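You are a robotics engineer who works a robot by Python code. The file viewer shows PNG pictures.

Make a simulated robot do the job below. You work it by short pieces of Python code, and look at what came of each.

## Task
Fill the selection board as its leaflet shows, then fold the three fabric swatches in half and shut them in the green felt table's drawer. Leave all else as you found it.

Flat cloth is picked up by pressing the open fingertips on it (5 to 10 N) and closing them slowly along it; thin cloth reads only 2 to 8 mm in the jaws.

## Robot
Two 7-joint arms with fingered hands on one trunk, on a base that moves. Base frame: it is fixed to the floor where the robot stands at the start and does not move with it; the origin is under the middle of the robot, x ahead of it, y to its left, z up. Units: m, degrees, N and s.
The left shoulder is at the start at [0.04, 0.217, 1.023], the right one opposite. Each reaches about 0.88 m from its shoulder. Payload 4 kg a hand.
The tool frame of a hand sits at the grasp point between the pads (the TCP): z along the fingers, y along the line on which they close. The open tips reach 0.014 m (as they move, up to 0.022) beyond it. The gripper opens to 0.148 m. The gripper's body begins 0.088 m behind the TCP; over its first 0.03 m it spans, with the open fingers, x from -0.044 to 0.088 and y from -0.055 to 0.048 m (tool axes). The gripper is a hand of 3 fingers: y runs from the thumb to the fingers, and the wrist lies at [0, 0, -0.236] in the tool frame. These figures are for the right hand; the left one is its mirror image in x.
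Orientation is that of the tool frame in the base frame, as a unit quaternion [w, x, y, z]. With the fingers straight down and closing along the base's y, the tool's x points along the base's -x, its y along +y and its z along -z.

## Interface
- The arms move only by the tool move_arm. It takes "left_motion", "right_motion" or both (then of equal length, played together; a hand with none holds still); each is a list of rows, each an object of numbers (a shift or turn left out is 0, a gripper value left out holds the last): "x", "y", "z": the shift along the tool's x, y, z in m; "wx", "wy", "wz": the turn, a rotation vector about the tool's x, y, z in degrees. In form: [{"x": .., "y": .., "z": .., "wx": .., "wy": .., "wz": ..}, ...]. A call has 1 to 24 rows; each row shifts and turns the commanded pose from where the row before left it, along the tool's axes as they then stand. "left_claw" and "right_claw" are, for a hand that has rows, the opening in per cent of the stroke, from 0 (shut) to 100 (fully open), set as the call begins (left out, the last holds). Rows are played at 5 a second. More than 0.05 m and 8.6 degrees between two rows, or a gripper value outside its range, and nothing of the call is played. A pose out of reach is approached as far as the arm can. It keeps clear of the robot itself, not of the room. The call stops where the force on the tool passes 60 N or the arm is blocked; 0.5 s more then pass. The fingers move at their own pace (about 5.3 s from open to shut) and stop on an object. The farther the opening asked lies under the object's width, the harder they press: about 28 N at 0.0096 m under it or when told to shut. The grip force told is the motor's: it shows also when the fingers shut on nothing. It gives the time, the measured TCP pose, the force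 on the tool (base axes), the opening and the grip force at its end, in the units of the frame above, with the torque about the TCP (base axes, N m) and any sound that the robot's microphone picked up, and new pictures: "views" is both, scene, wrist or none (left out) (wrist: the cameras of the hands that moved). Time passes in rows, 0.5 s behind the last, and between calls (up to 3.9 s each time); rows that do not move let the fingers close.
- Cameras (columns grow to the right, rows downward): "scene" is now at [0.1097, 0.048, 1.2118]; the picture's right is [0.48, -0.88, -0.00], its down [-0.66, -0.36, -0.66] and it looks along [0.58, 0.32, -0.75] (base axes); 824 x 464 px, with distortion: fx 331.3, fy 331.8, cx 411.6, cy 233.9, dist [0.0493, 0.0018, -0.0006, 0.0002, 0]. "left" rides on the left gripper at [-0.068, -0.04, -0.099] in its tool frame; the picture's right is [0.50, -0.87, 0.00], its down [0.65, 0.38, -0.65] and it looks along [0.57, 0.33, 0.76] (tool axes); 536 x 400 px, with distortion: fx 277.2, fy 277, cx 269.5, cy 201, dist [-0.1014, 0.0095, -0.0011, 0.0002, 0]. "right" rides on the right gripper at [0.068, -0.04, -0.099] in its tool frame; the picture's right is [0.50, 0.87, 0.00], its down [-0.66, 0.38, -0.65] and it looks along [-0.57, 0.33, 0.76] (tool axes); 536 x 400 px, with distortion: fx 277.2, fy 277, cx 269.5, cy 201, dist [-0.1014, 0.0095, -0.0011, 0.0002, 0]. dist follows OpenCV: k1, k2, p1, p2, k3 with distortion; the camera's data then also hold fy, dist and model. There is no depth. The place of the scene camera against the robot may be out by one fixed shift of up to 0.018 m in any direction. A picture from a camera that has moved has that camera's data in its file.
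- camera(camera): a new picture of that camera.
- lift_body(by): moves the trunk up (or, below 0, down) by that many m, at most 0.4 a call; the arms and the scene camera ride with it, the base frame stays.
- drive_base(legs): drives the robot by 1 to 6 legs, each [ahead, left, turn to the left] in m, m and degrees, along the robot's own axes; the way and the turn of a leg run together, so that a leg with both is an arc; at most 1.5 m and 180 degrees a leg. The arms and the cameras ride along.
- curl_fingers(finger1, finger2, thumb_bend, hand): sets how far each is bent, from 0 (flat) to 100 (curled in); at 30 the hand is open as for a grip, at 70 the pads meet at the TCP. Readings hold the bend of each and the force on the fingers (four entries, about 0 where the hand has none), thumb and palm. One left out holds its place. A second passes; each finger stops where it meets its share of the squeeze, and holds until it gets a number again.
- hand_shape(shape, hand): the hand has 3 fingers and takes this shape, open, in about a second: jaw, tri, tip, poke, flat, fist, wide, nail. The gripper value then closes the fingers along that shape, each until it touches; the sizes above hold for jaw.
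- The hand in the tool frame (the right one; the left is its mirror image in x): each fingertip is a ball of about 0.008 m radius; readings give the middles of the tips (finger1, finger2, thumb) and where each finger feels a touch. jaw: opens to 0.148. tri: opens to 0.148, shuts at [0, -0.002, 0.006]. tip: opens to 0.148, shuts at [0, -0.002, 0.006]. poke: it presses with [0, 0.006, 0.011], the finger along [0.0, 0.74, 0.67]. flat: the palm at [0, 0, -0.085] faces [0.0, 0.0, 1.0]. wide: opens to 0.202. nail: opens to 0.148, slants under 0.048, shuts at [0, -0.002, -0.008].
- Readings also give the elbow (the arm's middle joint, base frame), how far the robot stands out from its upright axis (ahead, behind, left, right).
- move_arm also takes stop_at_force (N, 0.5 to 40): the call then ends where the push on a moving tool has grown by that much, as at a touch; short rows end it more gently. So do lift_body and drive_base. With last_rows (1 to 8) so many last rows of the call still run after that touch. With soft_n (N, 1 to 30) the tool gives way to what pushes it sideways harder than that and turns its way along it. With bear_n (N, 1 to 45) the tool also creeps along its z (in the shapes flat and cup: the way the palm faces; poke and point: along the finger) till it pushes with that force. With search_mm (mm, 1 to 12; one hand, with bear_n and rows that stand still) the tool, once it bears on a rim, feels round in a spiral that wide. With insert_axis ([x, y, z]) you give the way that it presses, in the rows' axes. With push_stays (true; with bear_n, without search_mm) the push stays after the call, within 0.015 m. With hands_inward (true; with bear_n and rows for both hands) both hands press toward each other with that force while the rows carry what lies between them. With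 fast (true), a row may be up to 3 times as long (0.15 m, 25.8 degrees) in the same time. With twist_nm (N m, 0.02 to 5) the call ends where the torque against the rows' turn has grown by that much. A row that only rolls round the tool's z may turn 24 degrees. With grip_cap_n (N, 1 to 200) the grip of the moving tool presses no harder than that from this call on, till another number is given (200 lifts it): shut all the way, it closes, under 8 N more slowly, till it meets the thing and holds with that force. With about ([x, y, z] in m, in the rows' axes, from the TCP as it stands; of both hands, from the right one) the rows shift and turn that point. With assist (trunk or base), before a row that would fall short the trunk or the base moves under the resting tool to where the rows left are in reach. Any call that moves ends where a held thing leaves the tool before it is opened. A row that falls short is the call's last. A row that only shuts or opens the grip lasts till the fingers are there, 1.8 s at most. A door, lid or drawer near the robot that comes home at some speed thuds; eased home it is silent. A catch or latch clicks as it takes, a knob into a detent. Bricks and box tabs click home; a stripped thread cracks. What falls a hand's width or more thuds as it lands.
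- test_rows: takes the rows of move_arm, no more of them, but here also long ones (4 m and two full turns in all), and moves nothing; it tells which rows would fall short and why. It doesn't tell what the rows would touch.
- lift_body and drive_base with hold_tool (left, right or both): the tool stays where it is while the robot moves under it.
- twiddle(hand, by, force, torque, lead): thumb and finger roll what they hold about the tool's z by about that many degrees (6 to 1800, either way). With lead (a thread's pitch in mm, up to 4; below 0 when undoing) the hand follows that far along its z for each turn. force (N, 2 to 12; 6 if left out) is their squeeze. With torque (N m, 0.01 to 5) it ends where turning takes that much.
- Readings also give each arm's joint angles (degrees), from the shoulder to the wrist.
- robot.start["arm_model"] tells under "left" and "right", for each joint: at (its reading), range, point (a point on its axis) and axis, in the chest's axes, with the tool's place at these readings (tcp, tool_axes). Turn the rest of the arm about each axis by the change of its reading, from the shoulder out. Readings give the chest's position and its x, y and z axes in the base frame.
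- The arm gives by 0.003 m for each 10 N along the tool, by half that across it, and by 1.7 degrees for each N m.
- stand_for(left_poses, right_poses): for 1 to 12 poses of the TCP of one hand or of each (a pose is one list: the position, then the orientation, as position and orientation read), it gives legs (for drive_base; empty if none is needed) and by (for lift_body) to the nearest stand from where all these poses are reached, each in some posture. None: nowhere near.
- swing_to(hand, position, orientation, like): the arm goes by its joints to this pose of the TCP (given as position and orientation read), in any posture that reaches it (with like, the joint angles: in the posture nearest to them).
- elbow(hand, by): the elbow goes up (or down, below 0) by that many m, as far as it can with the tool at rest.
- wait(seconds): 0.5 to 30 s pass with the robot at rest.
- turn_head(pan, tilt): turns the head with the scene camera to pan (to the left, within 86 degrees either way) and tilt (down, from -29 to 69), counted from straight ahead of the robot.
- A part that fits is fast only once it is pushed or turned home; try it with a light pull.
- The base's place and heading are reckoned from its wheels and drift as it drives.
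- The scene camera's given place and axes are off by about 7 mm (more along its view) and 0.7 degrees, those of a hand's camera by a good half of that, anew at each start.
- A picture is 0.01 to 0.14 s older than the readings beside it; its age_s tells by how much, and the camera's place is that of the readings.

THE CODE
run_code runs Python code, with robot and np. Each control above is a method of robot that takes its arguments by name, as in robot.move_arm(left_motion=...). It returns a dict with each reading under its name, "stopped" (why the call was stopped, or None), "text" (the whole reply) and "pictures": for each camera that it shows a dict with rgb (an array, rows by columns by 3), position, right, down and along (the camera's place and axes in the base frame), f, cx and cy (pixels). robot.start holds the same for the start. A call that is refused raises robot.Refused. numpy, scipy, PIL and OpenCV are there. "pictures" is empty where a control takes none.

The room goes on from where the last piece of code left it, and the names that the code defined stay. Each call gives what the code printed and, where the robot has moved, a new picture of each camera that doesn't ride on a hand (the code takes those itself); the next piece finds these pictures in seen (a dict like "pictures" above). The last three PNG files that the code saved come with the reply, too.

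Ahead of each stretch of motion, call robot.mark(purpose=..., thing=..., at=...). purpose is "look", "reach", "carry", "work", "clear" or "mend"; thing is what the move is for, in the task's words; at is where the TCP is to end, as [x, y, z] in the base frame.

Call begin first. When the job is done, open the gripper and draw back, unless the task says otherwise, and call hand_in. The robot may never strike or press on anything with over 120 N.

Request:
begin()

```text
The code runs in /workdir/runs/start0.
time: 0.0
left_position: [0.4491, 0.4277, 0.9376]
left_orientation: [-0.002, 0.0, 1.0, -0.001]
left_contact_force: [0.0, 0.0, 0.0]
left_torque: [0.0, 0.0, 0.0]
left_width: 0.1478
left_grip_force: 0.1
left_shape: jaw
left_bend: [30.0, 30.0, 30.0]
left_finger forces: [0.1, 0.0, 0.1, 0.0, 0.0, 0.0]
left_fingertips: [[-0.0711, 0.0402, 0.0063], [0.0712, 0.0413, 0.0057], [0.0002, -0.082, 0.0069]]
left_joint angles: [107.3, 65.8, -85.1, 95.5, -135.6, 141.6, -113.5]
left_elbow: [0.208, 0.537, 1.078]
right_position: [0.4522, -0.0139, 0.8618]
right_orientation: [0.0, 0.0, 1.0, 0.0]
right_contact_force: [0.0, 0.0, 0.0]
right_torque: [0.0, 0.0, 0.0]
right_width: 0.1478
right_grip_force: 0.2
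right_shape: jaw
right_bend: [30.0, 30.0, 30.0]
right_finger forces: [0.1, 0.1, 0.0, 0.0, 0.0, 0.1]
right_fingertips: [[0.0712, 0.0413, 0.006], [-0.0713, 0.0415, 0.0057], [-0.0003, -0.0815, 0.006]]
right_joint angles: [110.2, 15.2, -102.9, 100.9, -100.8, 95.1, 143.2]
right_elbow: [0.38, -0.284, 1.141]
trunk travel left (down, up): [-0.193, 0.313]
robot x, y, heading: [-0.0052, 0.0009, -0.1]
stands out: [0.54, 0.28, 0.61, 0.34]
chest position: [0.0044, 0.0018, 1.0223]
chest axes: [[1.0, 0.0, -0.0043], [0.0, 1.0, -0.0017], [0.0043, 0.0017, 1.0]]
head pan, tilt: [28.5, 48.1]
at 0 s; pictures: scene
```

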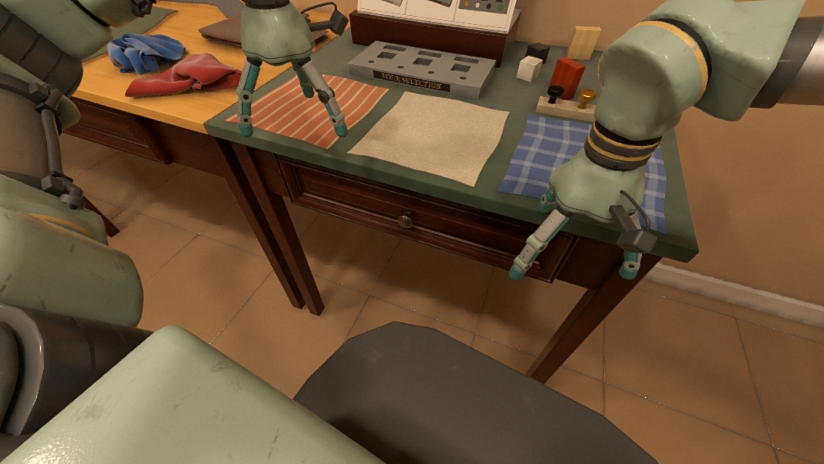

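```python
import numpy as np, cv2, json
from PIL import Image
s=robot.start
print(s.keys())
print(s['arm_model'])
for k,v in s['pictures'].items():
    print(k,{a:b for a,b in v.items() if a!='rgb'})
def save(p,name,scale=1,crop=None):
    im=p['rgb'] if isinstance(p,dict) else p
    if crop: im=im[crop[1]:crop[3],crop[0]:crop[2]]
    im=cv2.resize(im,None,fx=scale,fy=scale,interpolation=cv2.INTER_CUBIC)
    Image.fromarray(im).save(name)
r=robot.camera(camera='left'); L0=r['pictures']['left']; save(L0,'l.png',2)
r=robot.camera(camera='right'); R0=r['pictures']['right']; save(R0,'r.png',2)
S0=s['pictures']['scene']; save(S0,'s.png',3,(200,0,720,280))
print(r['text'])
```

```text
dict_keys(['stopped', 'text', 'time', 'left_position', 'left_orientation', 'left_contact_force', 'left_torque', 'left_width', 'left_grip_force', 'left_shape', 'left_bend', 'left_finger forces', 'left_fingertips', 'left_joint angles', 'left_elbow', 'right_position', 'right_orientation', 'right_contact_force', 'right_torque', 'right_width', 'right_grip_force', 'right_shape', 'right_bend', 'right_finger forces', 'right_fingertips', 'right_joint angles', 'right_elbow', 'trunk travel left (down, up)', 'robot x, y, heading', 'stands out', 'chest position', 'chest axes', 'head pan, tilt', 'pictures', 'arm_model'])
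{'left': {'at': [107.3, 65.8, -85.13, 95.55, -135.65, 141.57, -113.45], 'range': [[-66.0, 170.0], [-23.0, 147.0], [-147.0, 147.0], [2.0, 144.0], [-164.0, 164.0], [-164.0, 164.0], [-172.0, 172.0]], 'point': [[0.0356, 0.1447, 0.0012], [0.0356, 0.2148, 0.0013], [0.0784, 0.3147, 0.0151], [0.2036, 0.5356, 0.0577], [0.2888, 0.5176, 0.0927], [0.4398, 0.4241, 0.157], [0.4401, 0.4241, 0.102]], 'axis': [[0.0, -1.0, -0.0017], [-0.3015, -0.0016, 0.9535], [-0.3909, -0.9119, -0.1252], [0.3742, -0.0332, -0.9268], [-0.7992, 0.4953, -0.3404], [-0.3467, 0.7938, 0.4997], [-0.005, -0.0016, 1.0]], 'slides': [False, False, False, False, False, False, False], 'tcp': [0.441, 0.4244, -0.0786], 'tool_axes': [[-1.0, 0.0005, -0.005], [0.0005, 1.0, 0.0016], [0.005, 0.0016, -1.0]]}, 'right': {'at': [110.24, 15.15, -102.87, 100.88, -100.82, 95.09, 143.18], 'range': [[-66.0, 170.0], [-23.0, 147.0], [-147.0, 147.0], [2.0, 144.0], [-164.0, 164.0], [-164.0, 164.0], [-172.0, 172.0]], 'point': [[0.0356, -0.1482, 0.0007], [0.0356, -0.2183, 0.0006], [0.1347, -0.247, 0.0376], [0.3754, -0.2857, 0.1203], [0.4163, -0.2016, 0.1136], [0.4428, -0.0176, 0.0797], [0.4433, -0.0175, 0.0247]], 'axis': [[0.0, -1.0, -0.0017], [0.35, 0.0016, -0.9368], [0.9042, -0.262, 0.3374], [-0.2867, 0.2134, 0.934], [0.1403, 0.9737, -0.1794], [-0.6893, 0.5201, -0.5044], [0.0084, 0.0031, -1.0]], 'slides': [False, False, False, False, False, False, False], 'tcp': [0.4448, -0.0169, -0.1559], 'tool_axes': [[-1.0, -0.0005, -0.0084], [-0.0006, 1.0, 0.0031], [0.0084, 0.0031, -1.0]]}}
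scene {'position': array([0.1097, 0.048 , 1.2118]), 'right': array([ 4.777e-01, -8.785e-01, -6.000e-04]), 'down': array([-0.6566, -0.3566, -0.6646]), 'along': array([ 0.5837,  0.3178, -0.7472]), 'f': 331.3, 'cx': 411.6, 'cy': 233.9, 'fy': 331.8, 'dist': array([ 0.0493,  0.0018, -0.0006,  0.0002,  0.    ]), 'model': 'radial', 'age_s': 0.045}
right {'position': array([ 0.3846, -0.0538,  0.9607]), 'right': array([-4.992e-01,  8.666e-01, -2.000e-04]), 'down': array([0.6554, 0.3776, 0.6541]), 'along': array([ 0.5668,  0.3264, -0.7565]), 'f': 277.2, 'cx': 269.5, 'cy': 201.0, 'fy': 277.0, 'dist': array([-0.1014,  0.0095, -0.0011,  0.0002,  0.    ]), 'model': 'radial', 'age_s': 0.034}
left {'position': array([0.5156, 0.389 , 1.037 ]), 'right': array([-0.5016, -0.8651,  0.0029]), 'down': array([-0.6525,  0.3806,  0.6553]), 'along': array([-0.5679,  0.3268, -0.7554]), 'f': 277.2, 'cx': 269.5, 'cy': 201.0, 'fy': 277.0, 'dist': array([-0.1014,  0.0095, -0.0011,  0.0002,  0.    ]), 'model': 'radial', 'age_s': 0.032}
taken
at 0 s; pictures: l.png, r.png, s.png
```

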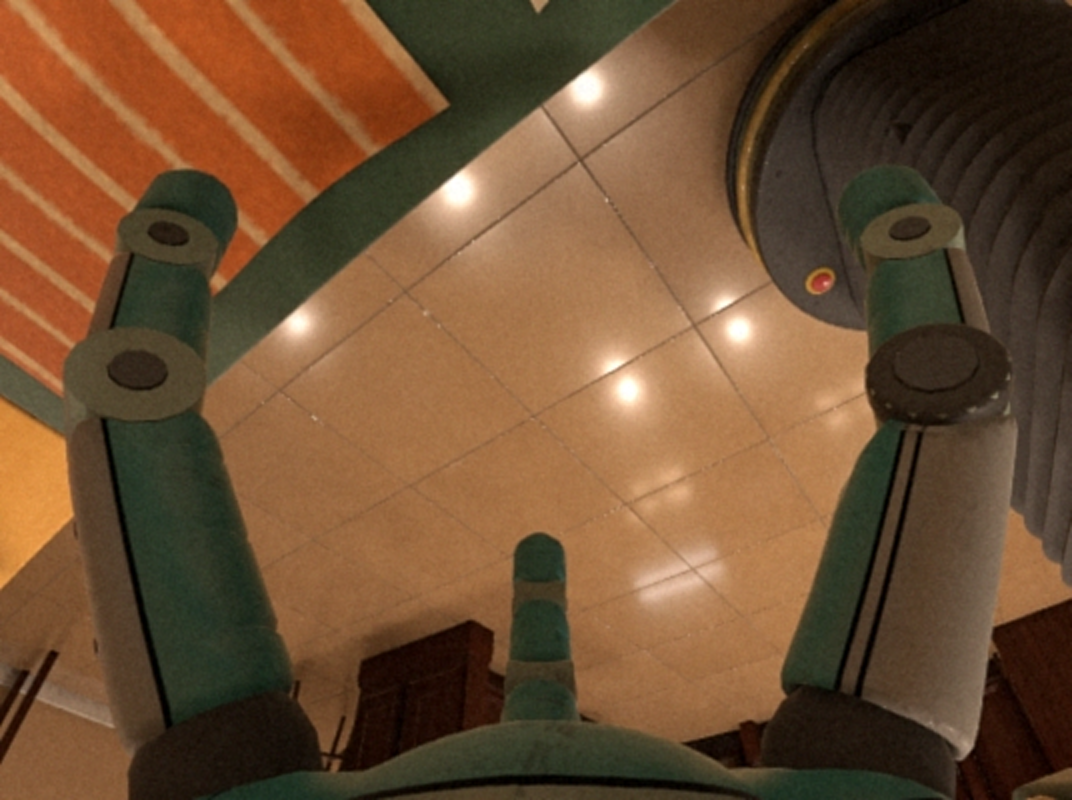

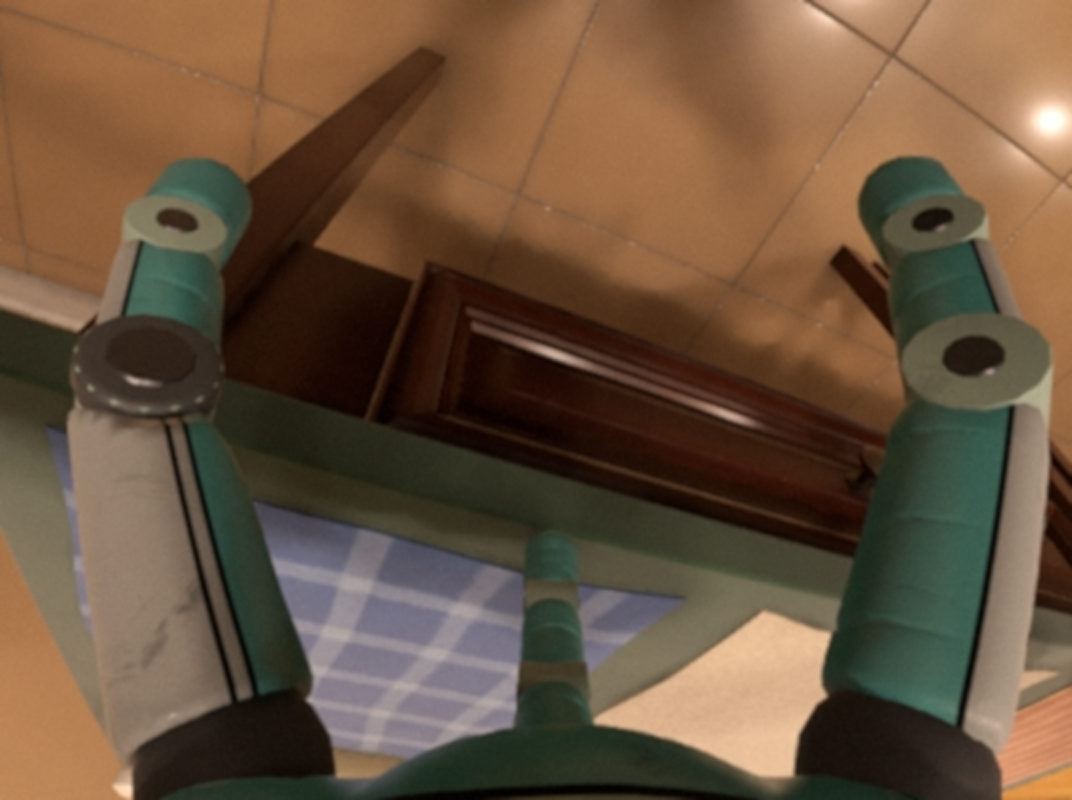

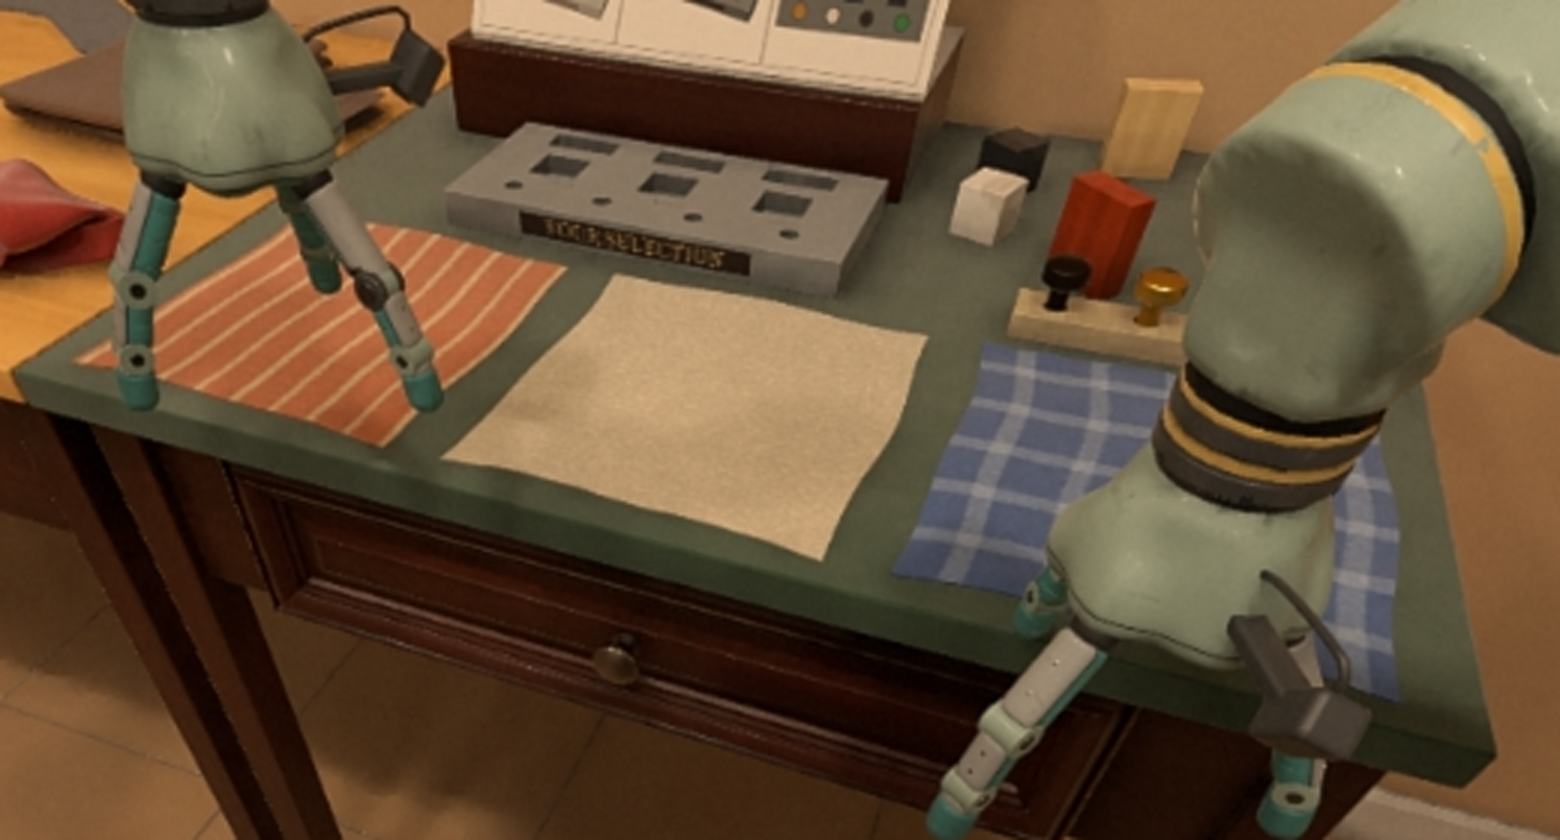

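```python
robot.mark(purpose="look",thing="leaflet",at=s['right_position'])
r=robot.turn_head(pan=22,tilt=24)
S1=r['pictures']['scene']; print({a:b for a,b in S1.items() if a!='rgb'})
save(S1,'s.png',2)
```

```text
{'position': array([0.1333, 0.0456, 1.257 ]), 'right': array([ 0.3734, -0.9277,  0.    ]), 'down': array([-0.3813, -0.1535, -0.9116]), 'along': array([ 0.8457,  0.3404, -0.411 ]), 'f': 331.3, 'cx': 411.6, 'cy': 233.9, 'fy': 331.8, 'dist': array([ 0.0493,  0.0018, -0.0006,  0.0002,  0.    ]), 'model': 'radial', 'age_s': 0.023}
at 1 s; pictures: scene, s.png
```

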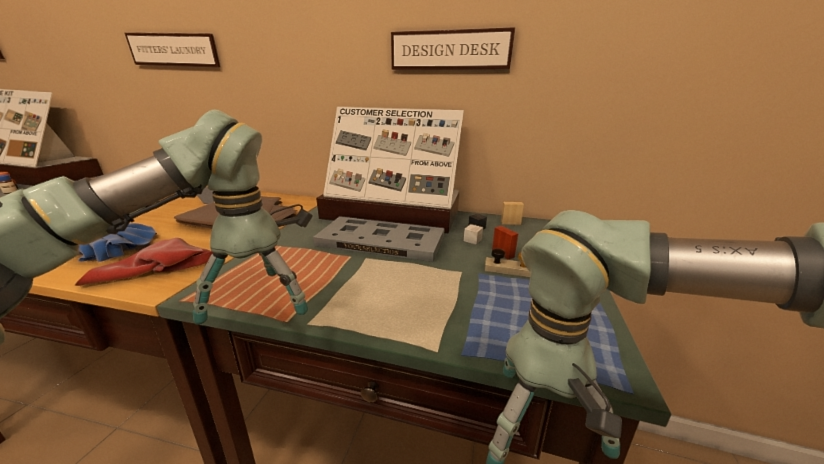

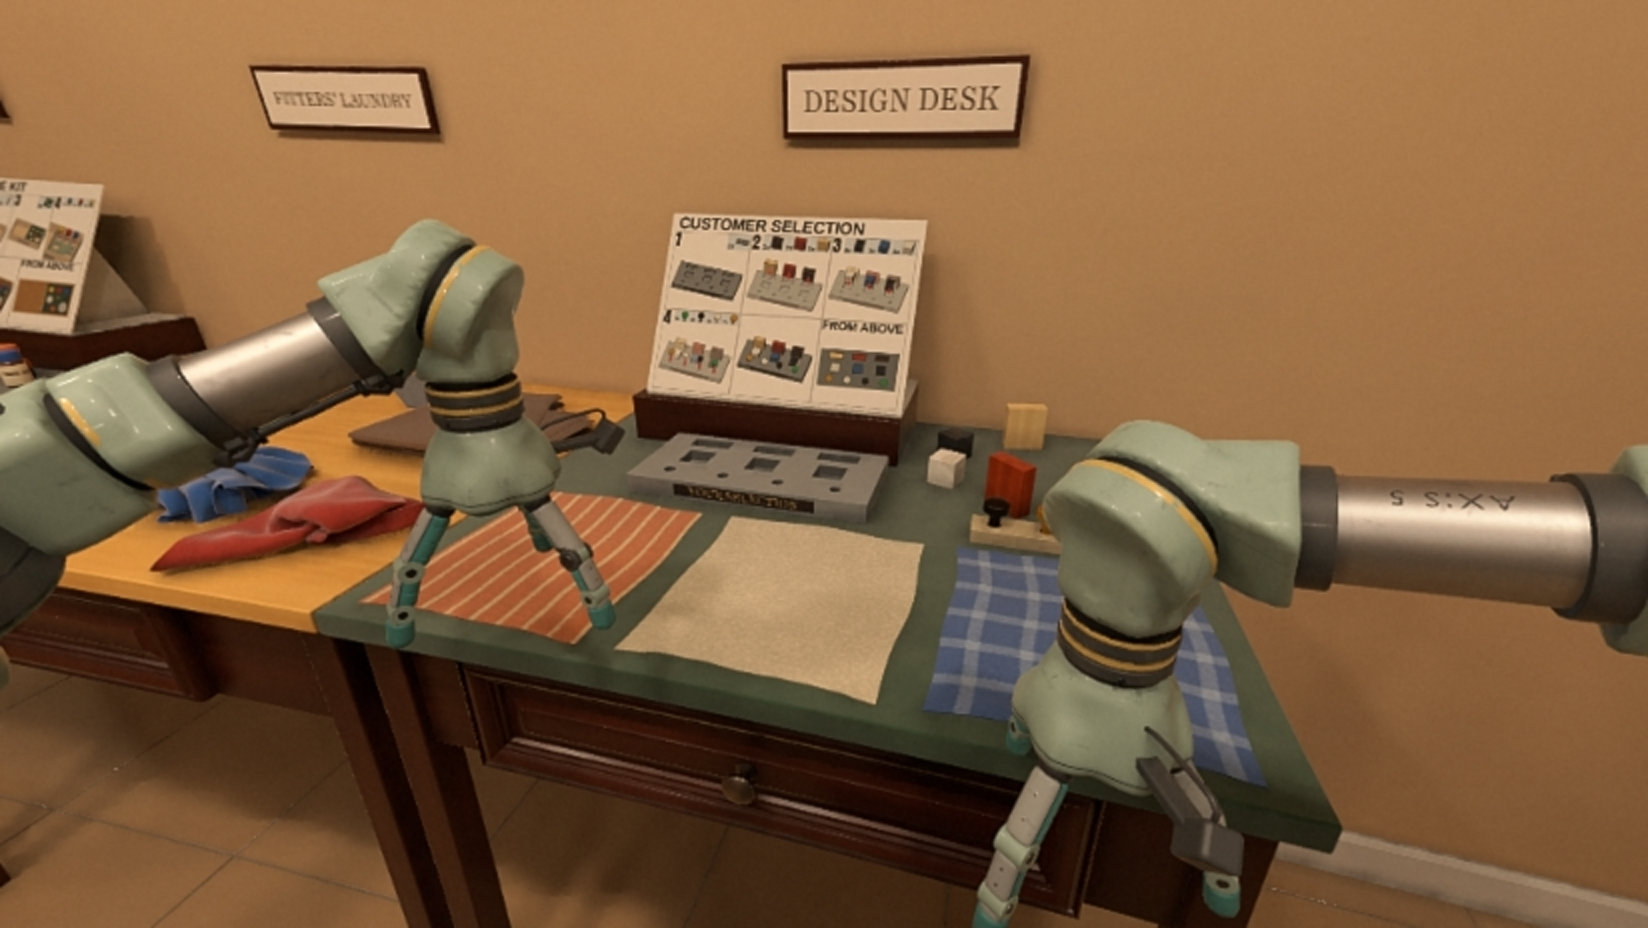

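```python
def avg(cam,n=8):
    ps=[robot.camera(camera=cam)['pictures'][cam] for i in range(n)]
    p=dict(ps[-1]); p['rgb']=np.clip(np.mean([q['rgb'].astype(float) for q in ps],0),0,255).astype(np.uint8)
    return p
S1=avg('scene',8)
save(S1,'s.png',10,(315,100,475,215))
```

```text
at 1 s; pictures: s.png
```

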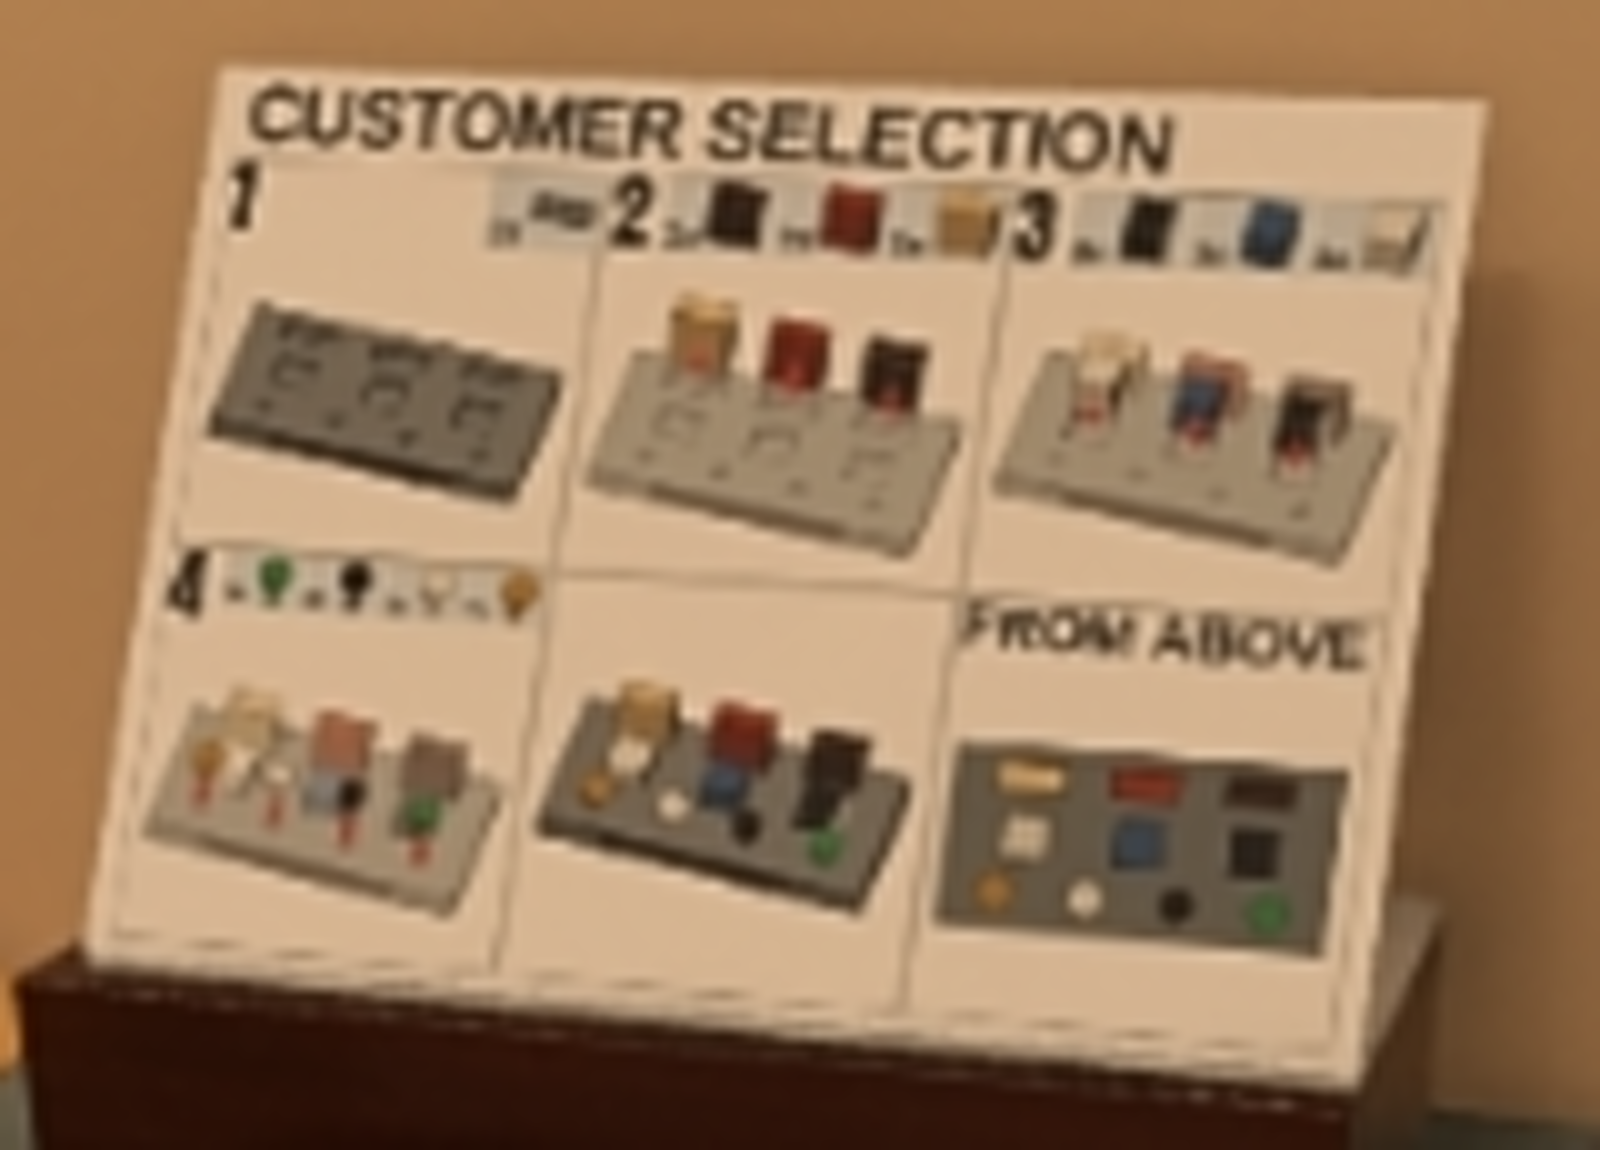

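```python
from scipy.spatial.transform import Rotation as Rot
def Kd(p):
    return np.array([[p['f'],0,p['cx']],[0,p.get('fy',p['f']),p['cy']],[0,0,1.]]),np.array(p['dist'],float)
def Rc(p):
    M=np.array([p['right'],p['down'],p['along']],float).T
    u,_,vt=np.linalg.svd(M); return u@vt
def ray(p,uv):
    K,d=Kd(p)
    x=cv2.undistortPointsIter(np.array([[uv]],float),K,d,None,None,(cv2.TERM_CRITERIA_COUNT|cv2.TERM_CRITERIA_EPS,50,1e-9))[0,0]
    v=Rc(p)@np.array([x[0],x[1],1.]); return np.array(p['position'],float),v/np.linalg.norm(v)
def onz(p,uv,z):
    o,v=ray(p,uv); return o+v*(z-o[2])/v[2]
def proj(p,X):
    K,d=Kd(p); X=np.atleast_2d(np.array(X,float))
    Xc=(X-np.array(p['position']))@Rc(p)
    return cv2.projectPoints(Xc,np.zeros(3),np.zeros(3),K,d)[0][:,0]
def tri(*obs):
    A=np.zeros((3,3));b=np.zeros(3);rs=[]
    for p,uv in obs:
        o,v=ray(p,uv);M=np.eye(3)-np.outer(v,v);A+=M;b+=M@o;rs.append((o,M))
    X=np.linalg.solve(A,b)
    return X,[round(float(np.linalg.norm(M@(X-o))),4) for o,M in rs]
np.set_printoptions(precision=4,suppress=True,linewidth=150)
def s0(u,v): return ((u+.5)/3-.5+200,(v+.5)/3-.5)
def h(u,v): return ((u+.5)/2-.5,(v+.5)/2-.5)
print(tri((S0,s0(383,446)),(L0,h(450,105)),(S1,h(574,644))))
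print(tri((S0,s0(443,457)),(L0,h(539,13)),(S1,h(615,650))))
print(tri((S0,s0(893,573)),(R0,h(686,598)),(S1,h(924,709))))
print(tri((S0,s0(823,560)),(R0,h(765,611)),(S1,h(876,703))))
print(tri((S0,s0(1398,698)),(R0,h(47,427)),(S1,h(1266,785))))
```

```text
(array([0.4955, 0.4313, 0.864 ]), [0.0035, 0.0023, 0.0039])
(array([0.5041, 0.3953, 0.8624]), [0.0028, 0.0004, 0.0029])
(array([0.5664, 0.1289, 0.8289]), [0.0017, 0.0079, 0.0066])
(array([0.5524, 0.1672, 0.8336]), [0.0019, 0.0082, 0.0068])
(array([ 0.5632, -0.1197,  0.8523]), [0.0059, 0.0158, 0.0109])
at 1 s; pictures: none, as the robot has not moved
```

```python
def Rq(q): return Rot.from_quat([q[1],q[2],q[3],q[0]]).as_matrix()
def qR(R):
    q=Rot.from_matrix(R).as_quat(); return [q[3],q[0],q[1],q[2]]
def tips(r,hd): return np.array(r[hd+'_position'])+np.array(r[hd+'_fingertips'])@Rq(r[hd+'_orientation']).T
def draw(p,pts,name,scale=2,crop=None,lines=[],rad=3):
    im=p['rgb']; x0=y0=0
    if crop: im=im[crop[1]:crop[3],crop[0]:crop[2]]; x0,y0=crop[:2]
    im=cv2.resize(im,None,fx=scale,fy=scale,interpolation=cv2.INTER_CUBIC).copy()
    f=lambda u:(int(round(((u[0]-x0+.5)*scale-.5)*16)),int(round(((u[1]-y0+.5)*scale-.5)*16)))
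    if len(pts):
        for u in proj(p,pts):
            if abs(u).max()<5000: cv2.circle(im,f(u),rad*16,(255,0,255),1,cv2.LINE_AA,4)
    for l in lines:
        l=np.array(l); 
        for a,b in zip(l[:-1],l[1:]):
            us=proj(p,np.linspace(a,b,6))
            if abs(us).max()<5000:
                for u,v in zip(us[:-1],us[1:]): cv2.line(im,f(u),f(v),(0,255,255),1,cv2.LINE_AA,4)
    Image.fromarray(im).save(name)
T=np.vstack([tips(s,'left'),tips(s,'right')]);print(T)
draw(S0,T,'a.png',3,(200,20,720,300),rad=8)
draw(L0,T[:3],'b.png',2,rad=8)
draw(R0,T[3:],'c.png',2,rad=8)
```

```text
[[ 0.5202  0.4679  0.9309]
 [ 0.3779  0.469   0.9321]
 [ 0.4489  0.3457  0.9309]
 [ 0.381   0.0274  0.8558]
 [ 0.5235  0.0276  0.8561]
 [ 0.4525 -0.0954  0.8558]]
at 1 s; pictures: a.png, b.png, c.png
```

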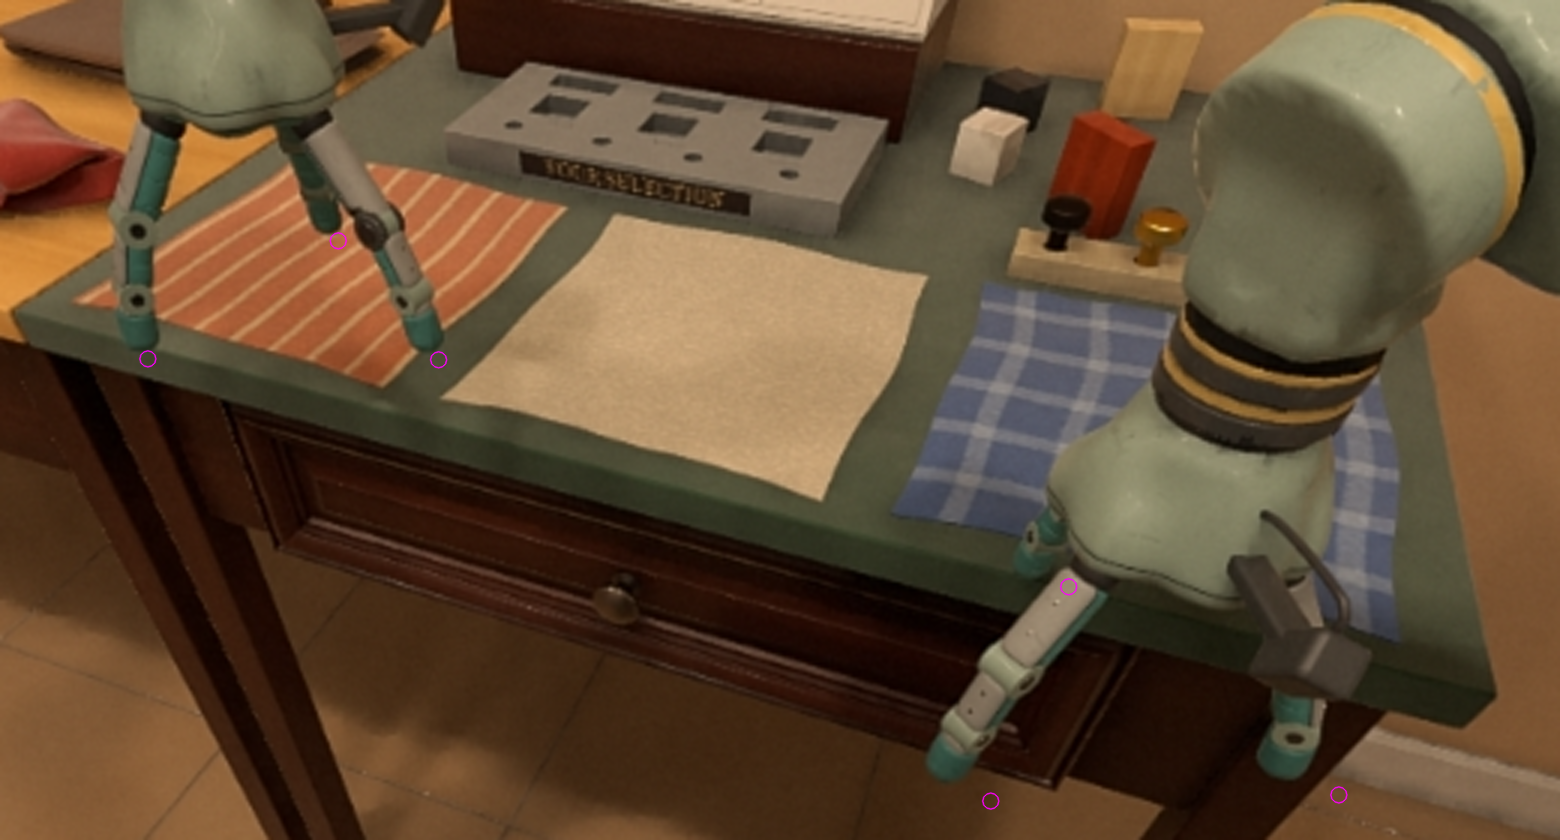

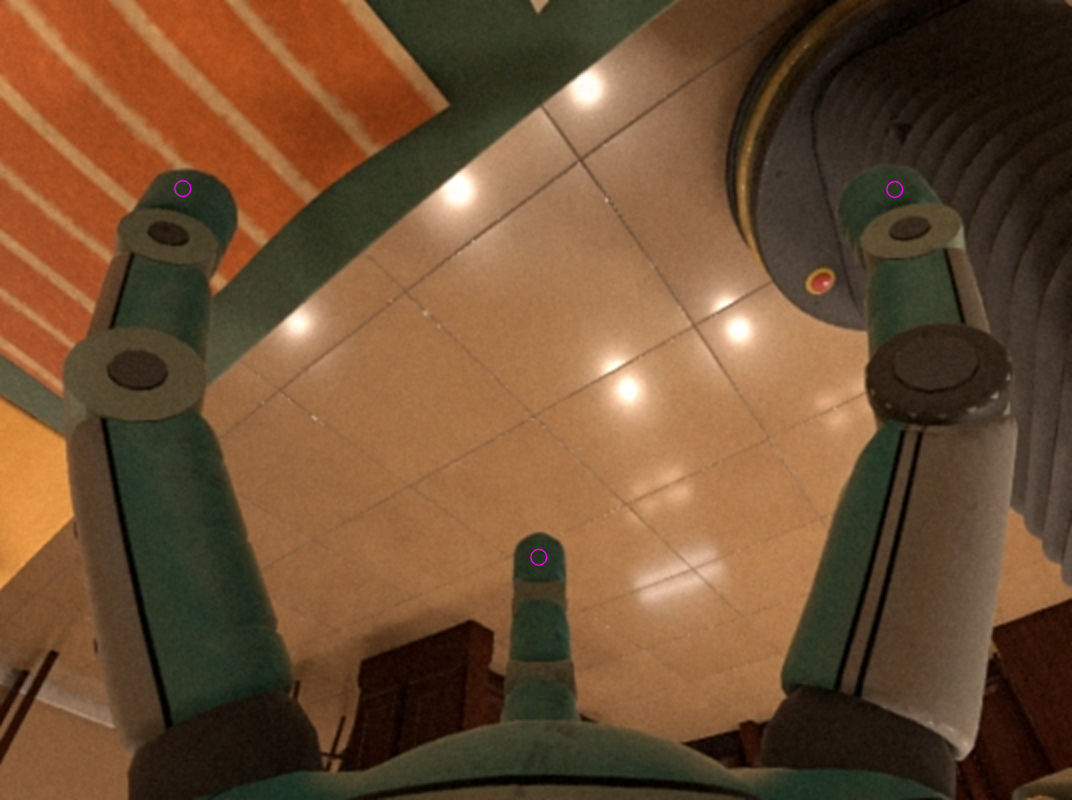

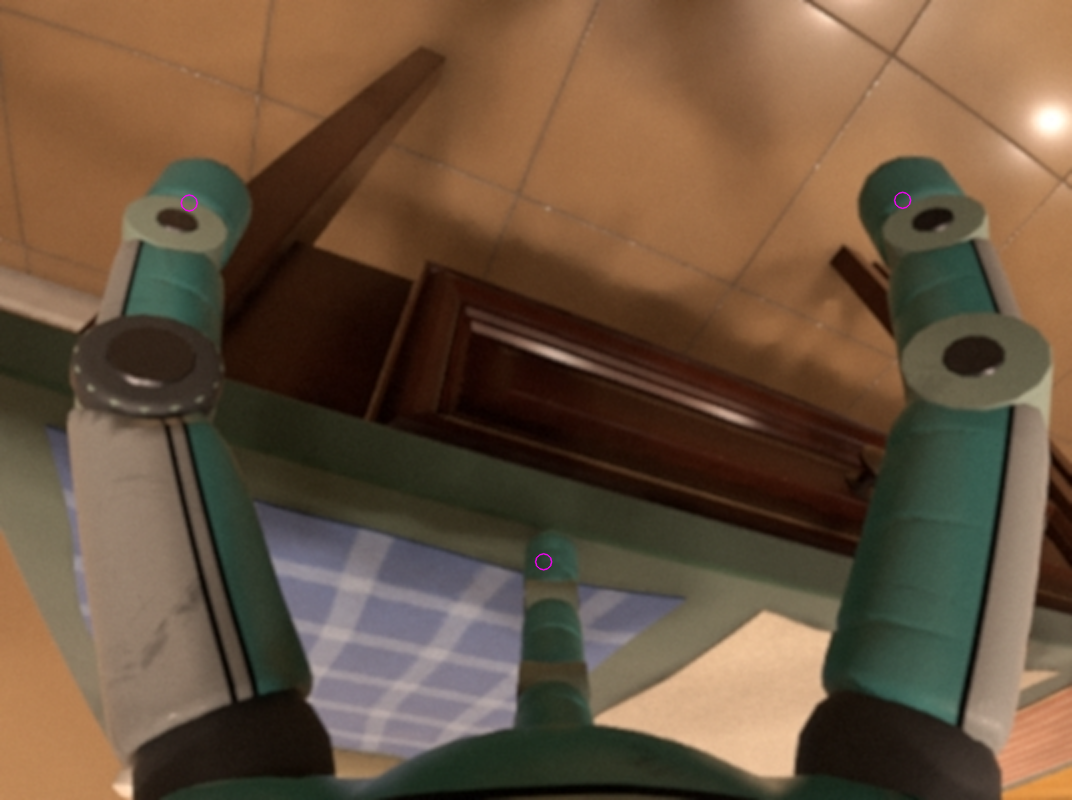

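```python
from scipy.optimize import least_squares
for p,c in ((S0,'scene'),(S1,'scene'),(L0,'left'),(R0,'right')): p['cam']=c
CAL={'scene':np.zeros(9),'left':np.zeros(6),'right':np.zeros(6)}
def cor(p,cal=None):
    c=(cal or CAL)[p['cam']]; q=dict(p)
    R=Rc(p); pos=np.array(p['position'],float)+R@c[:3]
    if len(c)>6: pos=pos+c[6:9]
    R=R@Rot.from_rotvec(c[3:6]).as_matrix()
    q['position']=pos;q['right'],q['down'],q['along']=R.T
    return q
def a0(u,v): return ((u+.5)/3-.5+200,(v+.5)/3-.5+20)
known=[(S0,T[0],a0(323,219),1),(S0,T[1],a0(139,334),1),(S0,T[2],a0(424,336),1),(S0,T[3],a0(949,763),1),(S0,T[4],a0(1032,561),1),(S0,T[5],a0(1281,758),1),
(S1,T[0],h(543,542),1),(S1,T[1],h(400,637),1),(S1,T[2],h(603,618),1),(S1,T[4],h(1018,742),1),(S1,T[5],h(1221,902),1),
(L0,T[0],h(188,210),4),(L0,T[1],h(540,559),2),(L0,T[2],h(888,206),4),
(R0,T[5],h(200,200),4),(R0,T[4],h(552,557),2),(R0,T[3],h(910,197),4)]
free={'o1':[(S0,s0(383,446)),(L0,h(450,105)),(S1,h(574,644))],
'c1':[(S0,s0(443,457)),(L0,h(539,13)),(S1,h(615,650))],
'b1':[(S0,s0(893,573)),(R0,h(686,598)),(S1,h(924,709))],
'c2':[(S0,s0(823,560)),(R0,h(765,611)),(S1,h(876,703))],
'b2':[(S0,s0(1398,698)),(R0,h(47,427)),(S1,h(1266,785))]}
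def unpack(x): return {'scene':x[:9],'left':x[9:15],'right':x[15:21]}
def res(x):
    cal=unpack(x);o=[]
    o+=list(x[:9]/np.array([.004,.004,.006,.007,.007,.007,.01,.01,.01]))
    for k in (9,15): o+=list(x[k:k+6]/np.array([.002,.002,.003,.005,.005,.005]))
    for p,X,uv,sg in known: o+=list((proj(cor(p,cal),X)[0]-uv)/sg)
    for i,(k,ob) in enumerate(free.items()):
        X=[x[22+2*i],x[23+2*i],x[21]]
        for p,uv in ob: o+=list((proj(cor(p,cal),X)[0]-uv)/1.0)
    return np.array(o)
x0=np.r_[np.zeros(21),.85,np.concatenate([onz(*ob[0],.85)[:2] for ob in free.values()])]
f=least_squares(res,x0);print(f.cost,unpack(f.x),f.x[21:]);print(res(f.x).round(1))
CAL=unpack(f.x); ZT=f.x[21]
```

```text
14.313587650503043 {'scene': array([ 0.0021,  0.001 , -0.0107, -0.0118,  0.0009, -0.0051, -0.0043, -0.0124, -0.0016]), 'left': array([ 0.0002, -0.0022, -0.0038,  0.0032, -0.0002,  0.0024]), 'right': array([-0.0019,  0.0012, -0.001 , -0.0014, -0.0046, -0.0015])} [ 0.8416  0.4982  0.4318  0.5063  0.3931  0.5417  0.1055  0.5333  0.1447  0.5689 -0.1401]
[ 0.5  0.2 -1.8 -1.7  0.1 -0.7 -0.4 -1.2 -0.2  0.1 -1.1 -1.3  0.6 -0.   0.5 -0.9  0.6 -0.3 -0.3 -0.9 -0.3  1.2  0.1  0.1 -0.3 -0.4 -0.1  0.1 -0.1
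  0.3 -0.2  0.3 -0.1  0.8  0.9  0.4 -0.6 -0.6  0.6  0.9  0.5  0.3 -1.1  0.5 -0.2 -0.5  0.7 -0.8  0.2  0.5 -0.4 -0.2 -0.2  0.1 -0.2 -0.3  0.1  0.
 -0.2 -0.1  0.2 -1.2  0.1  0.3 -0.5 -0.8 -0.4  0.  -0.2 -0.1  0.2 -0.2  0.6 -0.2 -0.4 -0.2 -0.2 -0.2  0.3 -0.2  0.3 -0.2  0.5 -0.1  0.6]
at 1 s; pictures: none, as the robot has not moved
```

```python
def ortho(p,z,xr,yr,res_=0.0007,name=None,grid=0.05,pts=[]):
    # up = +x, right = -y
    xs=np.arange(xr[1],xr[0],-res_); ys=np.arange(yr[1],yr[0],-res_)
    X,Y=np.meshgrid(xs,ys,indexing='ij')
    P=np.c_[X.ravel(),Y.ravel(),np.full(X.size,z)]
    q=cor(p); Xc=(P-q['position'])@Rc(q)
    K,d=Kd(p); xn=Xc[:,0]/Xc[:,2]; yn=Xc[:,1]/Xc[:,2]; r2=xn*xn+yn*yn
    k=1+d[0]*r2+d[1]*r2*r2
    u=K[0,0]*(xn*k+2*d[2]*xn*yn+d[3]*(r2+2*xn*xn))+K[0,2]; v=K[1,1]*(yn*k+d[2]*(r2+2*yn*yn)+2*d[3]*xn*yn)+K[1,2]
    bad=(Xc[:,2]<=0.01)|(r2>3.5); u[bad]=-10
    im=cv2.remap(p['rgb'],u.reshape(X.shape).astype(np.float32),v.reshape(X.shape).astype(np.float32),cv2.INTER_CUBIC)
    if grid:
        ov=im.copy()
        for x in np.arange(np.ceil(xr[0]/grid)*grid,xr[1],grid):
            i=int(round((xr[1]-x)/res_)); cv2.line(ov,(0,i),(im.shape[1],i),(0,255,255),1); cv2.putText(im,'%.2f'%x,(2,i-2),0,.45,(255,255,255),1);cv2.putText(ov,'%.2f'%x,(2,i-2),0,.45,(255,255,255),1)
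        for y in np.arange(np.ceil(yr[0]/grid)*grid,yr[1],grid):
            j=int(round((yr[1]-y)/res_)); cv2.line(ov,(j,0),(j,im.shape[0]),(0,255,255),1); cv2.putText(im,'%.2f'%y,(j+2,12),0,.45,(255,255,255),1);cv2.putText(ov,'%.2f'%y,(j+2,12),0,.45,(255,255,255),1)
        im=cv2.addWeighted(im,.75,ov,.25,0)
    for P in pts: cv2.circle(im,(int(round((yr[1]-P[1])/res_*16)),int(round((xr[1]-P[0])/res_*16))),48,(255,0,255),1,cv2.LINE_AA,4)
    if name: Image.fromarray(im).save(name)
    return im
ortho(S0,ZT,(0.35,1.15),(-0.3,0.8),name='a.png');
ortho(S1,ZT,(0.35,1.15),(-0.3,0.8),name='b.png');
```

```text
at 1 s; pictures: a.png, b.png
```

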